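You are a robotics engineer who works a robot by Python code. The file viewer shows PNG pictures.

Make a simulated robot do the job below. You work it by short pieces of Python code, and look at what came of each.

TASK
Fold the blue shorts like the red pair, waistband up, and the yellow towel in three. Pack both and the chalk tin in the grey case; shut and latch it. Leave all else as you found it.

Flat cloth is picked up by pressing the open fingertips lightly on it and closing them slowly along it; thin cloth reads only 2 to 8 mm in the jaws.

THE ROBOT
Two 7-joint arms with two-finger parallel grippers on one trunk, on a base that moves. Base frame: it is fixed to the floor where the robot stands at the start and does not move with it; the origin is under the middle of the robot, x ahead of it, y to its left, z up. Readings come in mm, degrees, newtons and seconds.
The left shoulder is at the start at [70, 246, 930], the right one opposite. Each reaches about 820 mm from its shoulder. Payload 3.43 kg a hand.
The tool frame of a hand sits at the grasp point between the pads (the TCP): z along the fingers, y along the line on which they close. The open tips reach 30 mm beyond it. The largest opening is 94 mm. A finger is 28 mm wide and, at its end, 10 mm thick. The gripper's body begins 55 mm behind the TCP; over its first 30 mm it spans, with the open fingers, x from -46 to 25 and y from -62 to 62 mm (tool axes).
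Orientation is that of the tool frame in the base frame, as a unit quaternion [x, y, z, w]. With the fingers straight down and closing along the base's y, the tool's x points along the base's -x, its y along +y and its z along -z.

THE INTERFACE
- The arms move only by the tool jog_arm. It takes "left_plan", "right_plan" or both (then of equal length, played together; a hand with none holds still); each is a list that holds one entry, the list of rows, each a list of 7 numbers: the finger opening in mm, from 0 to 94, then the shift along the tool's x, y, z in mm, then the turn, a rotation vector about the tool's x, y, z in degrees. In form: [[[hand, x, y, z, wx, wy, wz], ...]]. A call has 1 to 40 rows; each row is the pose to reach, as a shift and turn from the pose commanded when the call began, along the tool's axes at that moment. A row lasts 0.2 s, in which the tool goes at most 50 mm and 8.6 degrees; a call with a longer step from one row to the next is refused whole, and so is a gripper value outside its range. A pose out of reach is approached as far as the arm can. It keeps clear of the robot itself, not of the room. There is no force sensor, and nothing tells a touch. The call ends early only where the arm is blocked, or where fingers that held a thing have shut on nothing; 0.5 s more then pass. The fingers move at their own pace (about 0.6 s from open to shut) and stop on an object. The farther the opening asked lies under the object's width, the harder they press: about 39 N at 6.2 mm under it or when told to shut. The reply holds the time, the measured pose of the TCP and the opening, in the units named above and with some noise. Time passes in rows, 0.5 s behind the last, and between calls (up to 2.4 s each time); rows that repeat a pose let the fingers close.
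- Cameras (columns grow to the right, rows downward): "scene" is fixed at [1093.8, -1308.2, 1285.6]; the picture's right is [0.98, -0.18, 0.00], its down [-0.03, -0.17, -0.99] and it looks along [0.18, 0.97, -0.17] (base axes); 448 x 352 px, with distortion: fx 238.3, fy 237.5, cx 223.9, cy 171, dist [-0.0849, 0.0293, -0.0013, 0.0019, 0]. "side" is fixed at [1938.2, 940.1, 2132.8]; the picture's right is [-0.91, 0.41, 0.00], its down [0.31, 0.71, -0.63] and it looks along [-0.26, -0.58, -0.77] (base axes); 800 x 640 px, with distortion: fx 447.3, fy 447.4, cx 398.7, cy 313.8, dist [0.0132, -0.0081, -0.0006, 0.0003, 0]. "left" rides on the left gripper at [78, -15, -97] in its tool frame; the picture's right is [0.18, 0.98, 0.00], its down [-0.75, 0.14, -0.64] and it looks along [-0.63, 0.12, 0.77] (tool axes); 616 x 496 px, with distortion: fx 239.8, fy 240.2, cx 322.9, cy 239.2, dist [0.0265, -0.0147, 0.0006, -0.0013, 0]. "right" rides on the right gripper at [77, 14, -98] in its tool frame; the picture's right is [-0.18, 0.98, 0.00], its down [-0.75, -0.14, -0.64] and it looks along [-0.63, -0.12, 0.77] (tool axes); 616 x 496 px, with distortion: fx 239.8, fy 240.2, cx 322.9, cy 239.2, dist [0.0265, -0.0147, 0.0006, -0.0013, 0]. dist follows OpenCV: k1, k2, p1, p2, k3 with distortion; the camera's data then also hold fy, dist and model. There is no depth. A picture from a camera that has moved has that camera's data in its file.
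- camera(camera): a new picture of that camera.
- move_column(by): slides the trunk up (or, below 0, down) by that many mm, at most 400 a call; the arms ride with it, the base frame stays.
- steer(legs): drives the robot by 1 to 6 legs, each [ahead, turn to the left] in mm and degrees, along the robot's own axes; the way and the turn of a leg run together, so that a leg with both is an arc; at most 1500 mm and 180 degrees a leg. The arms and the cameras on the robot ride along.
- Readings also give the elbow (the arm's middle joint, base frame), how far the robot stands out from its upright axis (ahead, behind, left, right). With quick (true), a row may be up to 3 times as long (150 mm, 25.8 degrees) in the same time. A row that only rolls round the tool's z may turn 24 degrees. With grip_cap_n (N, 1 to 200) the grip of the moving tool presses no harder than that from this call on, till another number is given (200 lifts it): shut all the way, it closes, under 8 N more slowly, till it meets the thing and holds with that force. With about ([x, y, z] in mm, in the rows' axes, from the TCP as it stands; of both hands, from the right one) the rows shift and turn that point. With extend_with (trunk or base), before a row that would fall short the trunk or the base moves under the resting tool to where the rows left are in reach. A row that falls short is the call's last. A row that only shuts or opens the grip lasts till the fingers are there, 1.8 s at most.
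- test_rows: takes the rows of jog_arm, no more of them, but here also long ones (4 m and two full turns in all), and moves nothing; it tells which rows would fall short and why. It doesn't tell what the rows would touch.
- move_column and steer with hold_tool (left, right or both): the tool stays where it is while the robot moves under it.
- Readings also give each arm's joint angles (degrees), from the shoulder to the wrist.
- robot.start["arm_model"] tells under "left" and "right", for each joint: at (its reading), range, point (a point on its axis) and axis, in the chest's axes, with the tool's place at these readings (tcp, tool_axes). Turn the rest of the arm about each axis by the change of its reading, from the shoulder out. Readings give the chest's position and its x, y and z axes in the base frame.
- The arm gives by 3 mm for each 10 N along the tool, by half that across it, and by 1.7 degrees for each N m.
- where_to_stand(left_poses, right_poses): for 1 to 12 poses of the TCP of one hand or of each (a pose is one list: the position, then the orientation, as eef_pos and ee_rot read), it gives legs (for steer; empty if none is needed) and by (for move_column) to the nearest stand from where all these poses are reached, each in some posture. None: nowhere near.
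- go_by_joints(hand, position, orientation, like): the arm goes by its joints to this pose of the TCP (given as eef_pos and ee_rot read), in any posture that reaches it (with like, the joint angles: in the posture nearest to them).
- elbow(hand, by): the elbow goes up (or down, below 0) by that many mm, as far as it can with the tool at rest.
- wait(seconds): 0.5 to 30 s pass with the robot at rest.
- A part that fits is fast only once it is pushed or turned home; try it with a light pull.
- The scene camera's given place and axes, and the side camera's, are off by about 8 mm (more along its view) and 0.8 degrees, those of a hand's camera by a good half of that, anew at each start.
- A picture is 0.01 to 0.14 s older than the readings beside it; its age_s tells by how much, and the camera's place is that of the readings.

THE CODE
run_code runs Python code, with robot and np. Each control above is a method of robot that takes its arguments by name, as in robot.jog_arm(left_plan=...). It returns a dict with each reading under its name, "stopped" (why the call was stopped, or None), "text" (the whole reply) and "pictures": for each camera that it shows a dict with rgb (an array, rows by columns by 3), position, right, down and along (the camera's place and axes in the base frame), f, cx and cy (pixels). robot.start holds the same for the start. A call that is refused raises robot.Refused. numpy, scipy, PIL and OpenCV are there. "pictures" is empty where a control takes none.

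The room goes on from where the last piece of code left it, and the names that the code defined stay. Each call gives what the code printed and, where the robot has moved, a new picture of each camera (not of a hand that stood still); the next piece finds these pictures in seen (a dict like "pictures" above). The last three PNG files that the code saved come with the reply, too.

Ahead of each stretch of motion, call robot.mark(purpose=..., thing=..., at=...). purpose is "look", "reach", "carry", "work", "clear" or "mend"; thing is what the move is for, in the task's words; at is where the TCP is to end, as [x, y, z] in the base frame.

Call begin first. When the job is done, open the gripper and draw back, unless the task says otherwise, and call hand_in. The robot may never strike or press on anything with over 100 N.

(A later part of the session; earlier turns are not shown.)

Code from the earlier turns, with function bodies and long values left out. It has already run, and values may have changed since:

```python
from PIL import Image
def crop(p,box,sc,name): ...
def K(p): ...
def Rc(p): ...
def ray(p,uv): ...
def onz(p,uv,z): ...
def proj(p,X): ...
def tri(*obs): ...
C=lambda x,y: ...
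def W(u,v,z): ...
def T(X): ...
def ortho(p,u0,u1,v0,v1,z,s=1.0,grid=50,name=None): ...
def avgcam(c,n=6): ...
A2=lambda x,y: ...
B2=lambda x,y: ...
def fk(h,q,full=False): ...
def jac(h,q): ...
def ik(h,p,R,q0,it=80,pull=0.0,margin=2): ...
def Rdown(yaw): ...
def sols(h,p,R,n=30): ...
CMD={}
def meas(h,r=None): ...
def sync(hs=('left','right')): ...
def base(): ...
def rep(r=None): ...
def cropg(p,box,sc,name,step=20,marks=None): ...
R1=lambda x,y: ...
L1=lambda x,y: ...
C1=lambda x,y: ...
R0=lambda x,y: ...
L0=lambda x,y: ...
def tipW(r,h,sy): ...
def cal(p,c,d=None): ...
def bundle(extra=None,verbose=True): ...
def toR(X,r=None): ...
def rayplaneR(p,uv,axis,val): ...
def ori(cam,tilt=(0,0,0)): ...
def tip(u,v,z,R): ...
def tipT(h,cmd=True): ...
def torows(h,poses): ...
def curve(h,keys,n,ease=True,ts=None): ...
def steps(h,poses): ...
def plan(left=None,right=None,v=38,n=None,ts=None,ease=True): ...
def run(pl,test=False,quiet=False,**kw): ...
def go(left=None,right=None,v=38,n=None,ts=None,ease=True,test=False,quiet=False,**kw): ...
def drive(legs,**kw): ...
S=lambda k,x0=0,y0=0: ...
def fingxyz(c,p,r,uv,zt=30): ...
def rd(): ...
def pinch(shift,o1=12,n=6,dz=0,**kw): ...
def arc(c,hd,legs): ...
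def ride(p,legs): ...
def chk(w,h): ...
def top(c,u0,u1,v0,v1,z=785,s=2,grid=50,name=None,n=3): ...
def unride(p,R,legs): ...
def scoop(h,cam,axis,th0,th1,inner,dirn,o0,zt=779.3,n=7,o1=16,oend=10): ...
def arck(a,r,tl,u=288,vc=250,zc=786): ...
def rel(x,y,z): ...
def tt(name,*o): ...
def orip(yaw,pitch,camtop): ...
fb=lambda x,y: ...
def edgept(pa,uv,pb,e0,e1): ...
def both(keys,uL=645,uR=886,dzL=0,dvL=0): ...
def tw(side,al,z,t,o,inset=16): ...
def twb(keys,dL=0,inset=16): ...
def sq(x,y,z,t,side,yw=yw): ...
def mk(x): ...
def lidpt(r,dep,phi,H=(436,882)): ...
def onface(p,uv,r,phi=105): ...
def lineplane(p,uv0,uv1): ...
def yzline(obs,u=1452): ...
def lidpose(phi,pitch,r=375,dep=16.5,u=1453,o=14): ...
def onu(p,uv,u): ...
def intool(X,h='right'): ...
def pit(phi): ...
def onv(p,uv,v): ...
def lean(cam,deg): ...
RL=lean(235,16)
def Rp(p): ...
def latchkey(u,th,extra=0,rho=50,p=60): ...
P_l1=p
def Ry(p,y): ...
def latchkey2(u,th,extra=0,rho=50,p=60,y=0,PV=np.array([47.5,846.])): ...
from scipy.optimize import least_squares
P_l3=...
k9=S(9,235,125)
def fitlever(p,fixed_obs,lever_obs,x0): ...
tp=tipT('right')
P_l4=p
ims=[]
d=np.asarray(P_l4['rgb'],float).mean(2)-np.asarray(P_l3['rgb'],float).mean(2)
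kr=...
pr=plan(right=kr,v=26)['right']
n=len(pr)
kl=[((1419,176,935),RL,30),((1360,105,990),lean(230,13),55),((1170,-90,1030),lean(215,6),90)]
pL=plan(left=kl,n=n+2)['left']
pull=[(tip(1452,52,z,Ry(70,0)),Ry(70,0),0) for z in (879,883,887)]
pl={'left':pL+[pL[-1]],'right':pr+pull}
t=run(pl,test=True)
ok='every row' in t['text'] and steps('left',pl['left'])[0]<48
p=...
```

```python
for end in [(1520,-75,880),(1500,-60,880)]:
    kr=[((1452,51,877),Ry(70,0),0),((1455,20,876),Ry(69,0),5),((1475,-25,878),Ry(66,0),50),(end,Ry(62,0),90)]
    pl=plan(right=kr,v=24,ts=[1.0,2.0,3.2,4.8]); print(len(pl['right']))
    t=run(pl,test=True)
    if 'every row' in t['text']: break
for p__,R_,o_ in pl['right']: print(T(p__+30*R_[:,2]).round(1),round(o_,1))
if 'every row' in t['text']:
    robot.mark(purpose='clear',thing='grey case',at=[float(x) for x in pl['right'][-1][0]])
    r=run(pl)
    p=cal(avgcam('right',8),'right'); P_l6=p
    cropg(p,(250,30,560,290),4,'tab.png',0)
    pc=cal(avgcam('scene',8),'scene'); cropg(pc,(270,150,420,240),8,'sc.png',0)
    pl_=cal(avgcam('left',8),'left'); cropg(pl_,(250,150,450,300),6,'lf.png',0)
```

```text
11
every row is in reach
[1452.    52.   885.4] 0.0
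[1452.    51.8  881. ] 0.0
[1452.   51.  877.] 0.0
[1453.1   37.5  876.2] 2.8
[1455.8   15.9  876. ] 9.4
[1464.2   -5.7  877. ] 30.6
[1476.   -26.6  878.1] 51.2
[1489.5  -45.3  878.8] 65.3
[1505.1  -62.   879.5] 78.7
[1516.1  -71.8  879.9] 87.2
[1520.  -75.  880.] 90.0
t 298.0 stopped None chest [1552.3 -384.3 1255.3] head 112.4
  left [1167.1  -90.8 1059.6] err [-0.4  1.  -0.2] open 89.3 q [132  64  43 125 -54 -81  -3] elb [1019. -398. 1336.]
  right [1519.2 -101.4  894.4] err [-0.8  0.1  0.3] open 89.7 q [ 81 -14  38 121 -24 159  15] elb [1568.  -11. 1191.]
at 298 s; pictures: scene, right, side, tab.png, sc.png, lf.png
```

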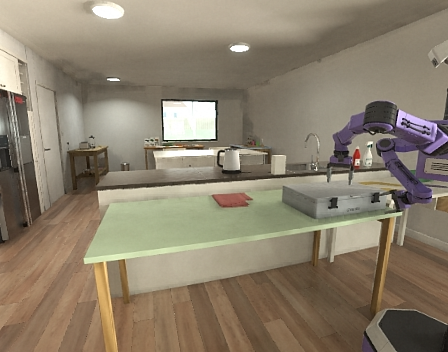

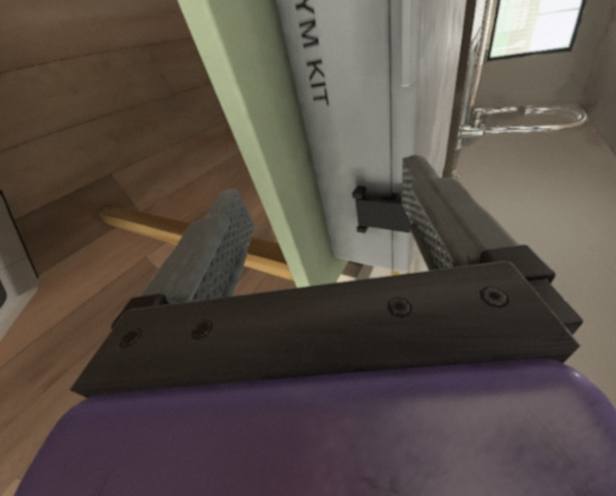

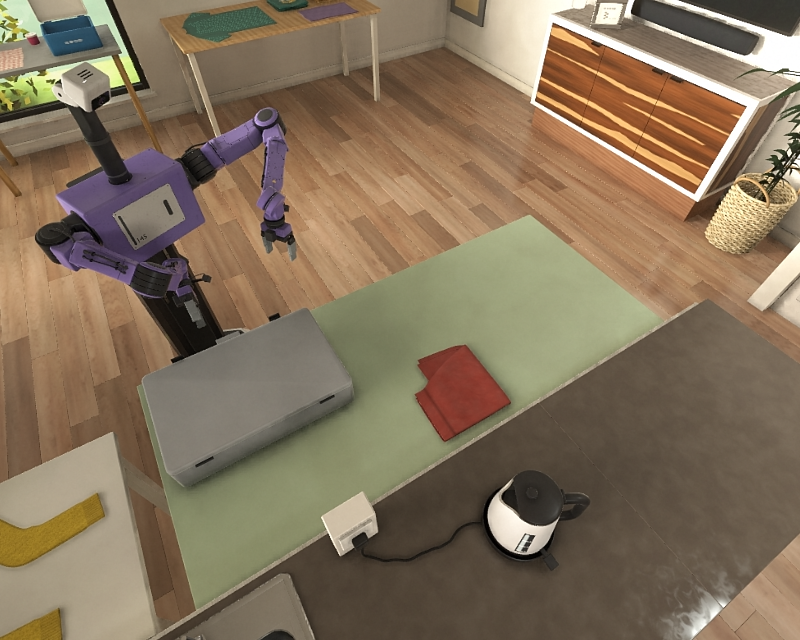

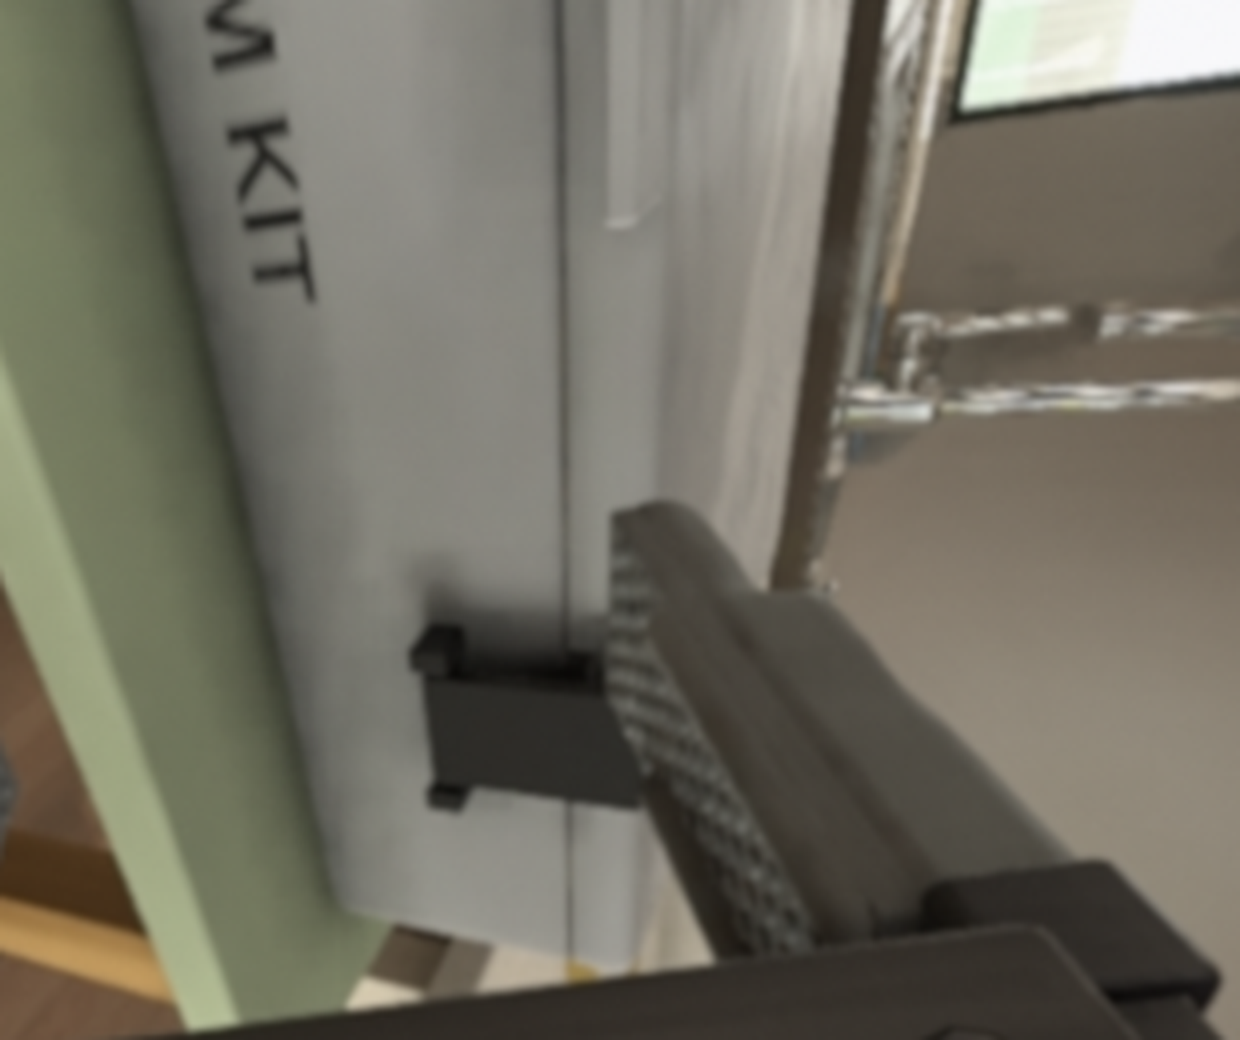

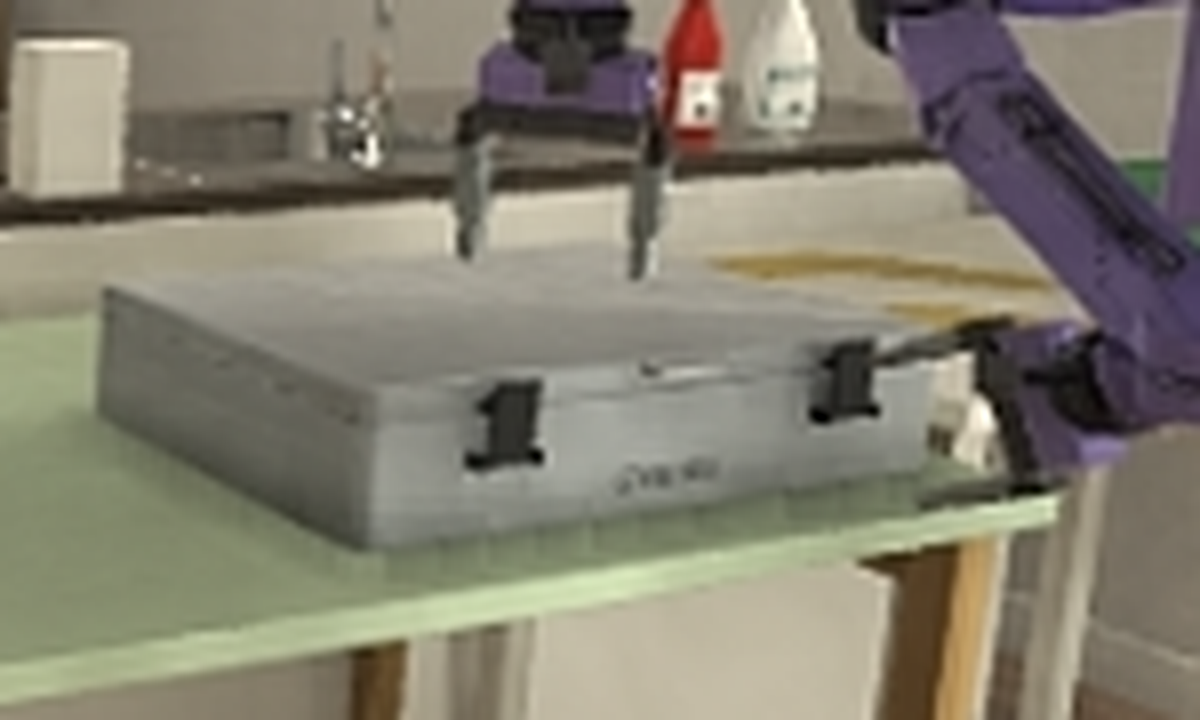

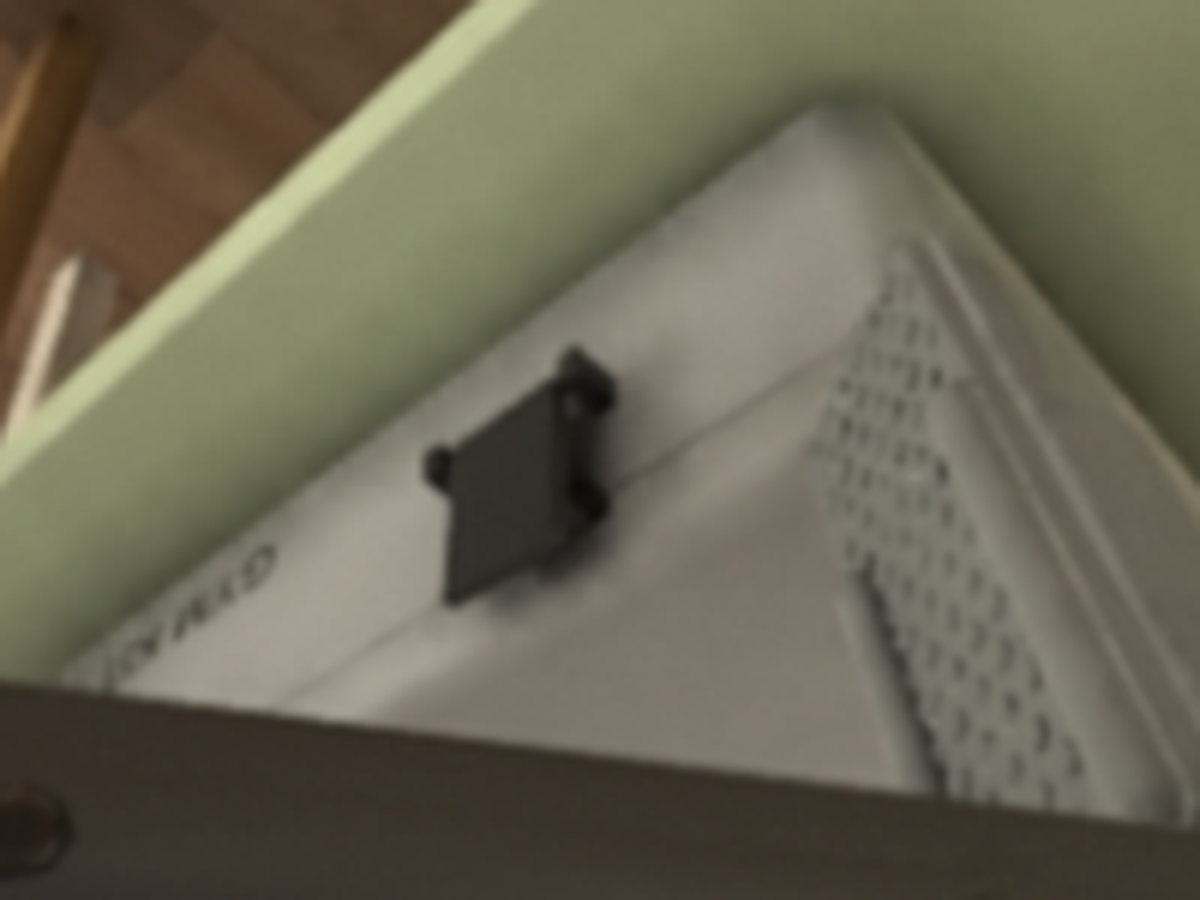

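```python
s0_=robot.start['pictures']['side']['rgb']; now=avgcam('side',4)['rgb']
Image.fromarray(np.hstack([np.asarray(s0_),now])).save('cmp_side.png')
c0=robot.start['pictures']['scene']['rgb']; nowc=avgcam('scene',4)['rgb']
Image.fromarray(np.hstack([np.asarray(c0),nowc])).resize((1792,704),Image.LANCZOS).save('cmp_scene.png')
def levpts(th,pv=-11.5,pz=845.5,L=60.5,r0=-1.0):
    a=np.radians(th); d=np.array([-np.cos(a),np.sin(a)]); n=np.array([-np.sin(a),-np.cos(a)]); P=np.array([pv,pz])
    return dict(rn=np.r_[-20,P+r0*d+2*n],rf=np.r_[20,P+r0*d+2*n],tn=np.r_[-20,P+L*d+2*n],tf=np.r_[20,P+L*d+2*n])
q=S(6,250,150)
f=lambda x:(proj(pl_,[W(*(m+np.array([x[0],x[1],-0.5]))) for m in [np.array((-30,-15.5,839.8)),np.array((-30,0,851)),np.array((30,-15.5,839.8)),np.array((-24,0,889.6)),levpts(x[2])['rn'],levpts(x[2])['tn'],levpts(x[2])['tf']]])-np.array([q(572,346),q(616,395),q(430,452),q(607,512),q(552,382),q(553,548),q(445,604)])).ravel()
s=least_squares(f,(1281,62,90)); print('left latch',s.x.round(1),s.fun.round(1))
q=S(4,250,30)
print('right lever edges v,z',[onu(P_l6,q(*x),1601).round(1) for x in [(424,678),(600,697)]],[onu(P_l6,q(*x),1641).round(1) for x in [(470,786),(638,807)]])
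```

```text
left latch [1282.4   62.6   88.6] [ 0.6 -0.2 -0.3  1.3 -1.7  0.6 -0.   0.1  0.2 -0.4  1.2 -2.  -0.2  0.9]
right lever edges v,z [array([1601. ,   48.8,  844.3]), array([1601. ,   48.6,  896.1])] [array([1641. ,   49.9,  855.5]), array([1641. ,   52.4,  907. ])]
at 298 s; pictures: cmp_side.png, cmp_scene.png
```

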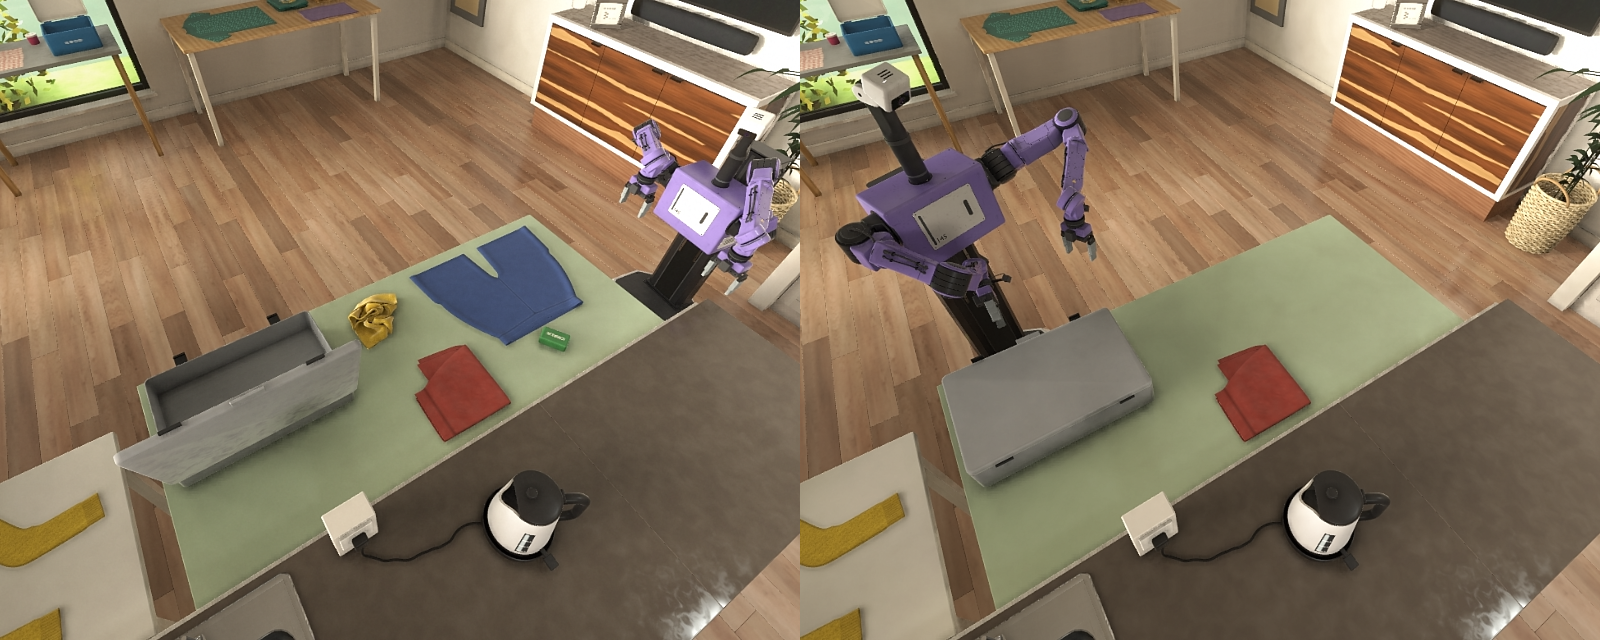

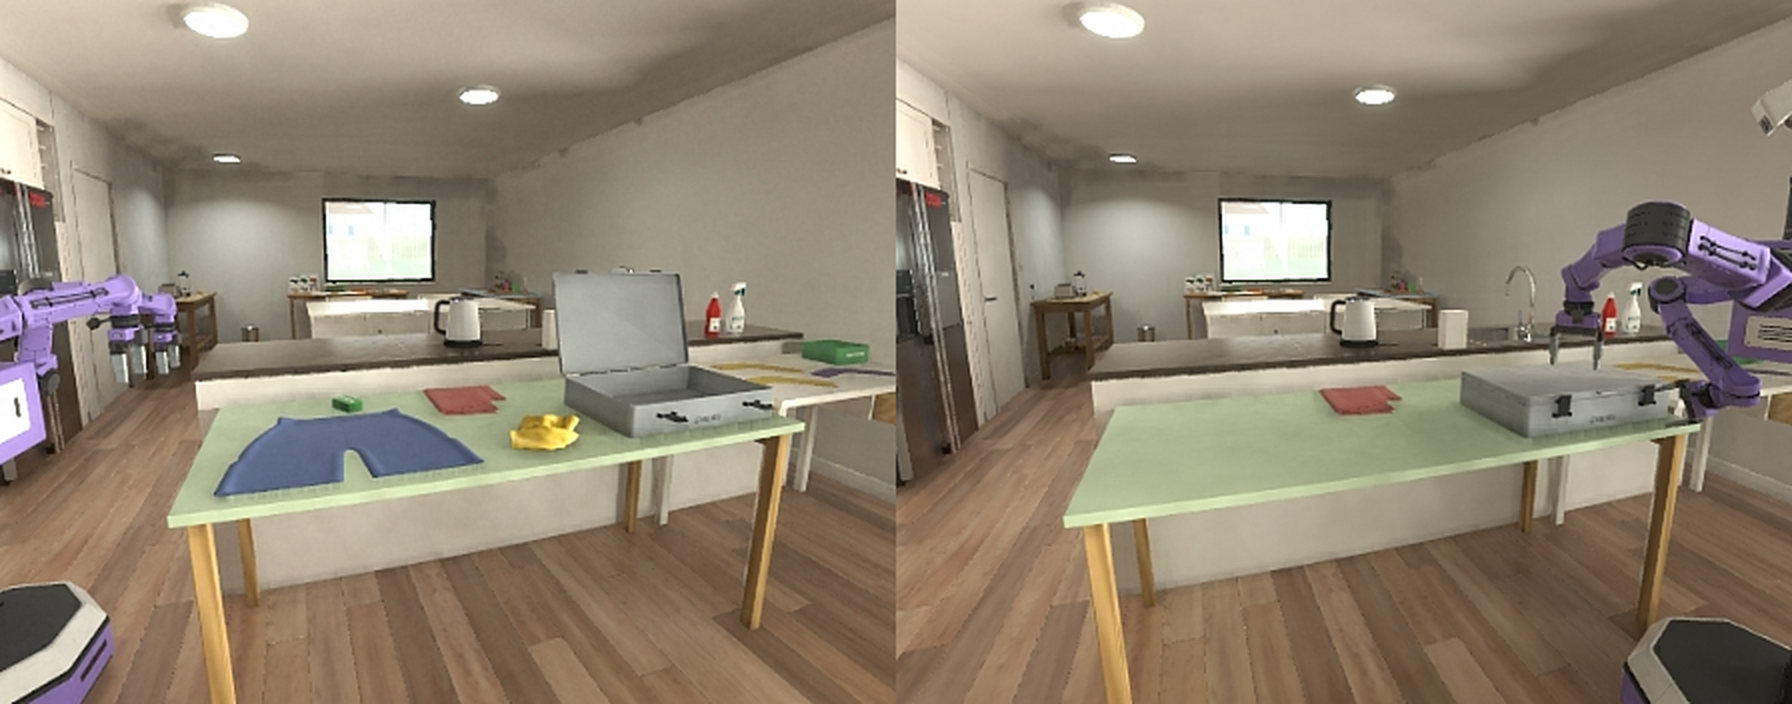

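Request:
hand_in()

```text
Handed in.
```

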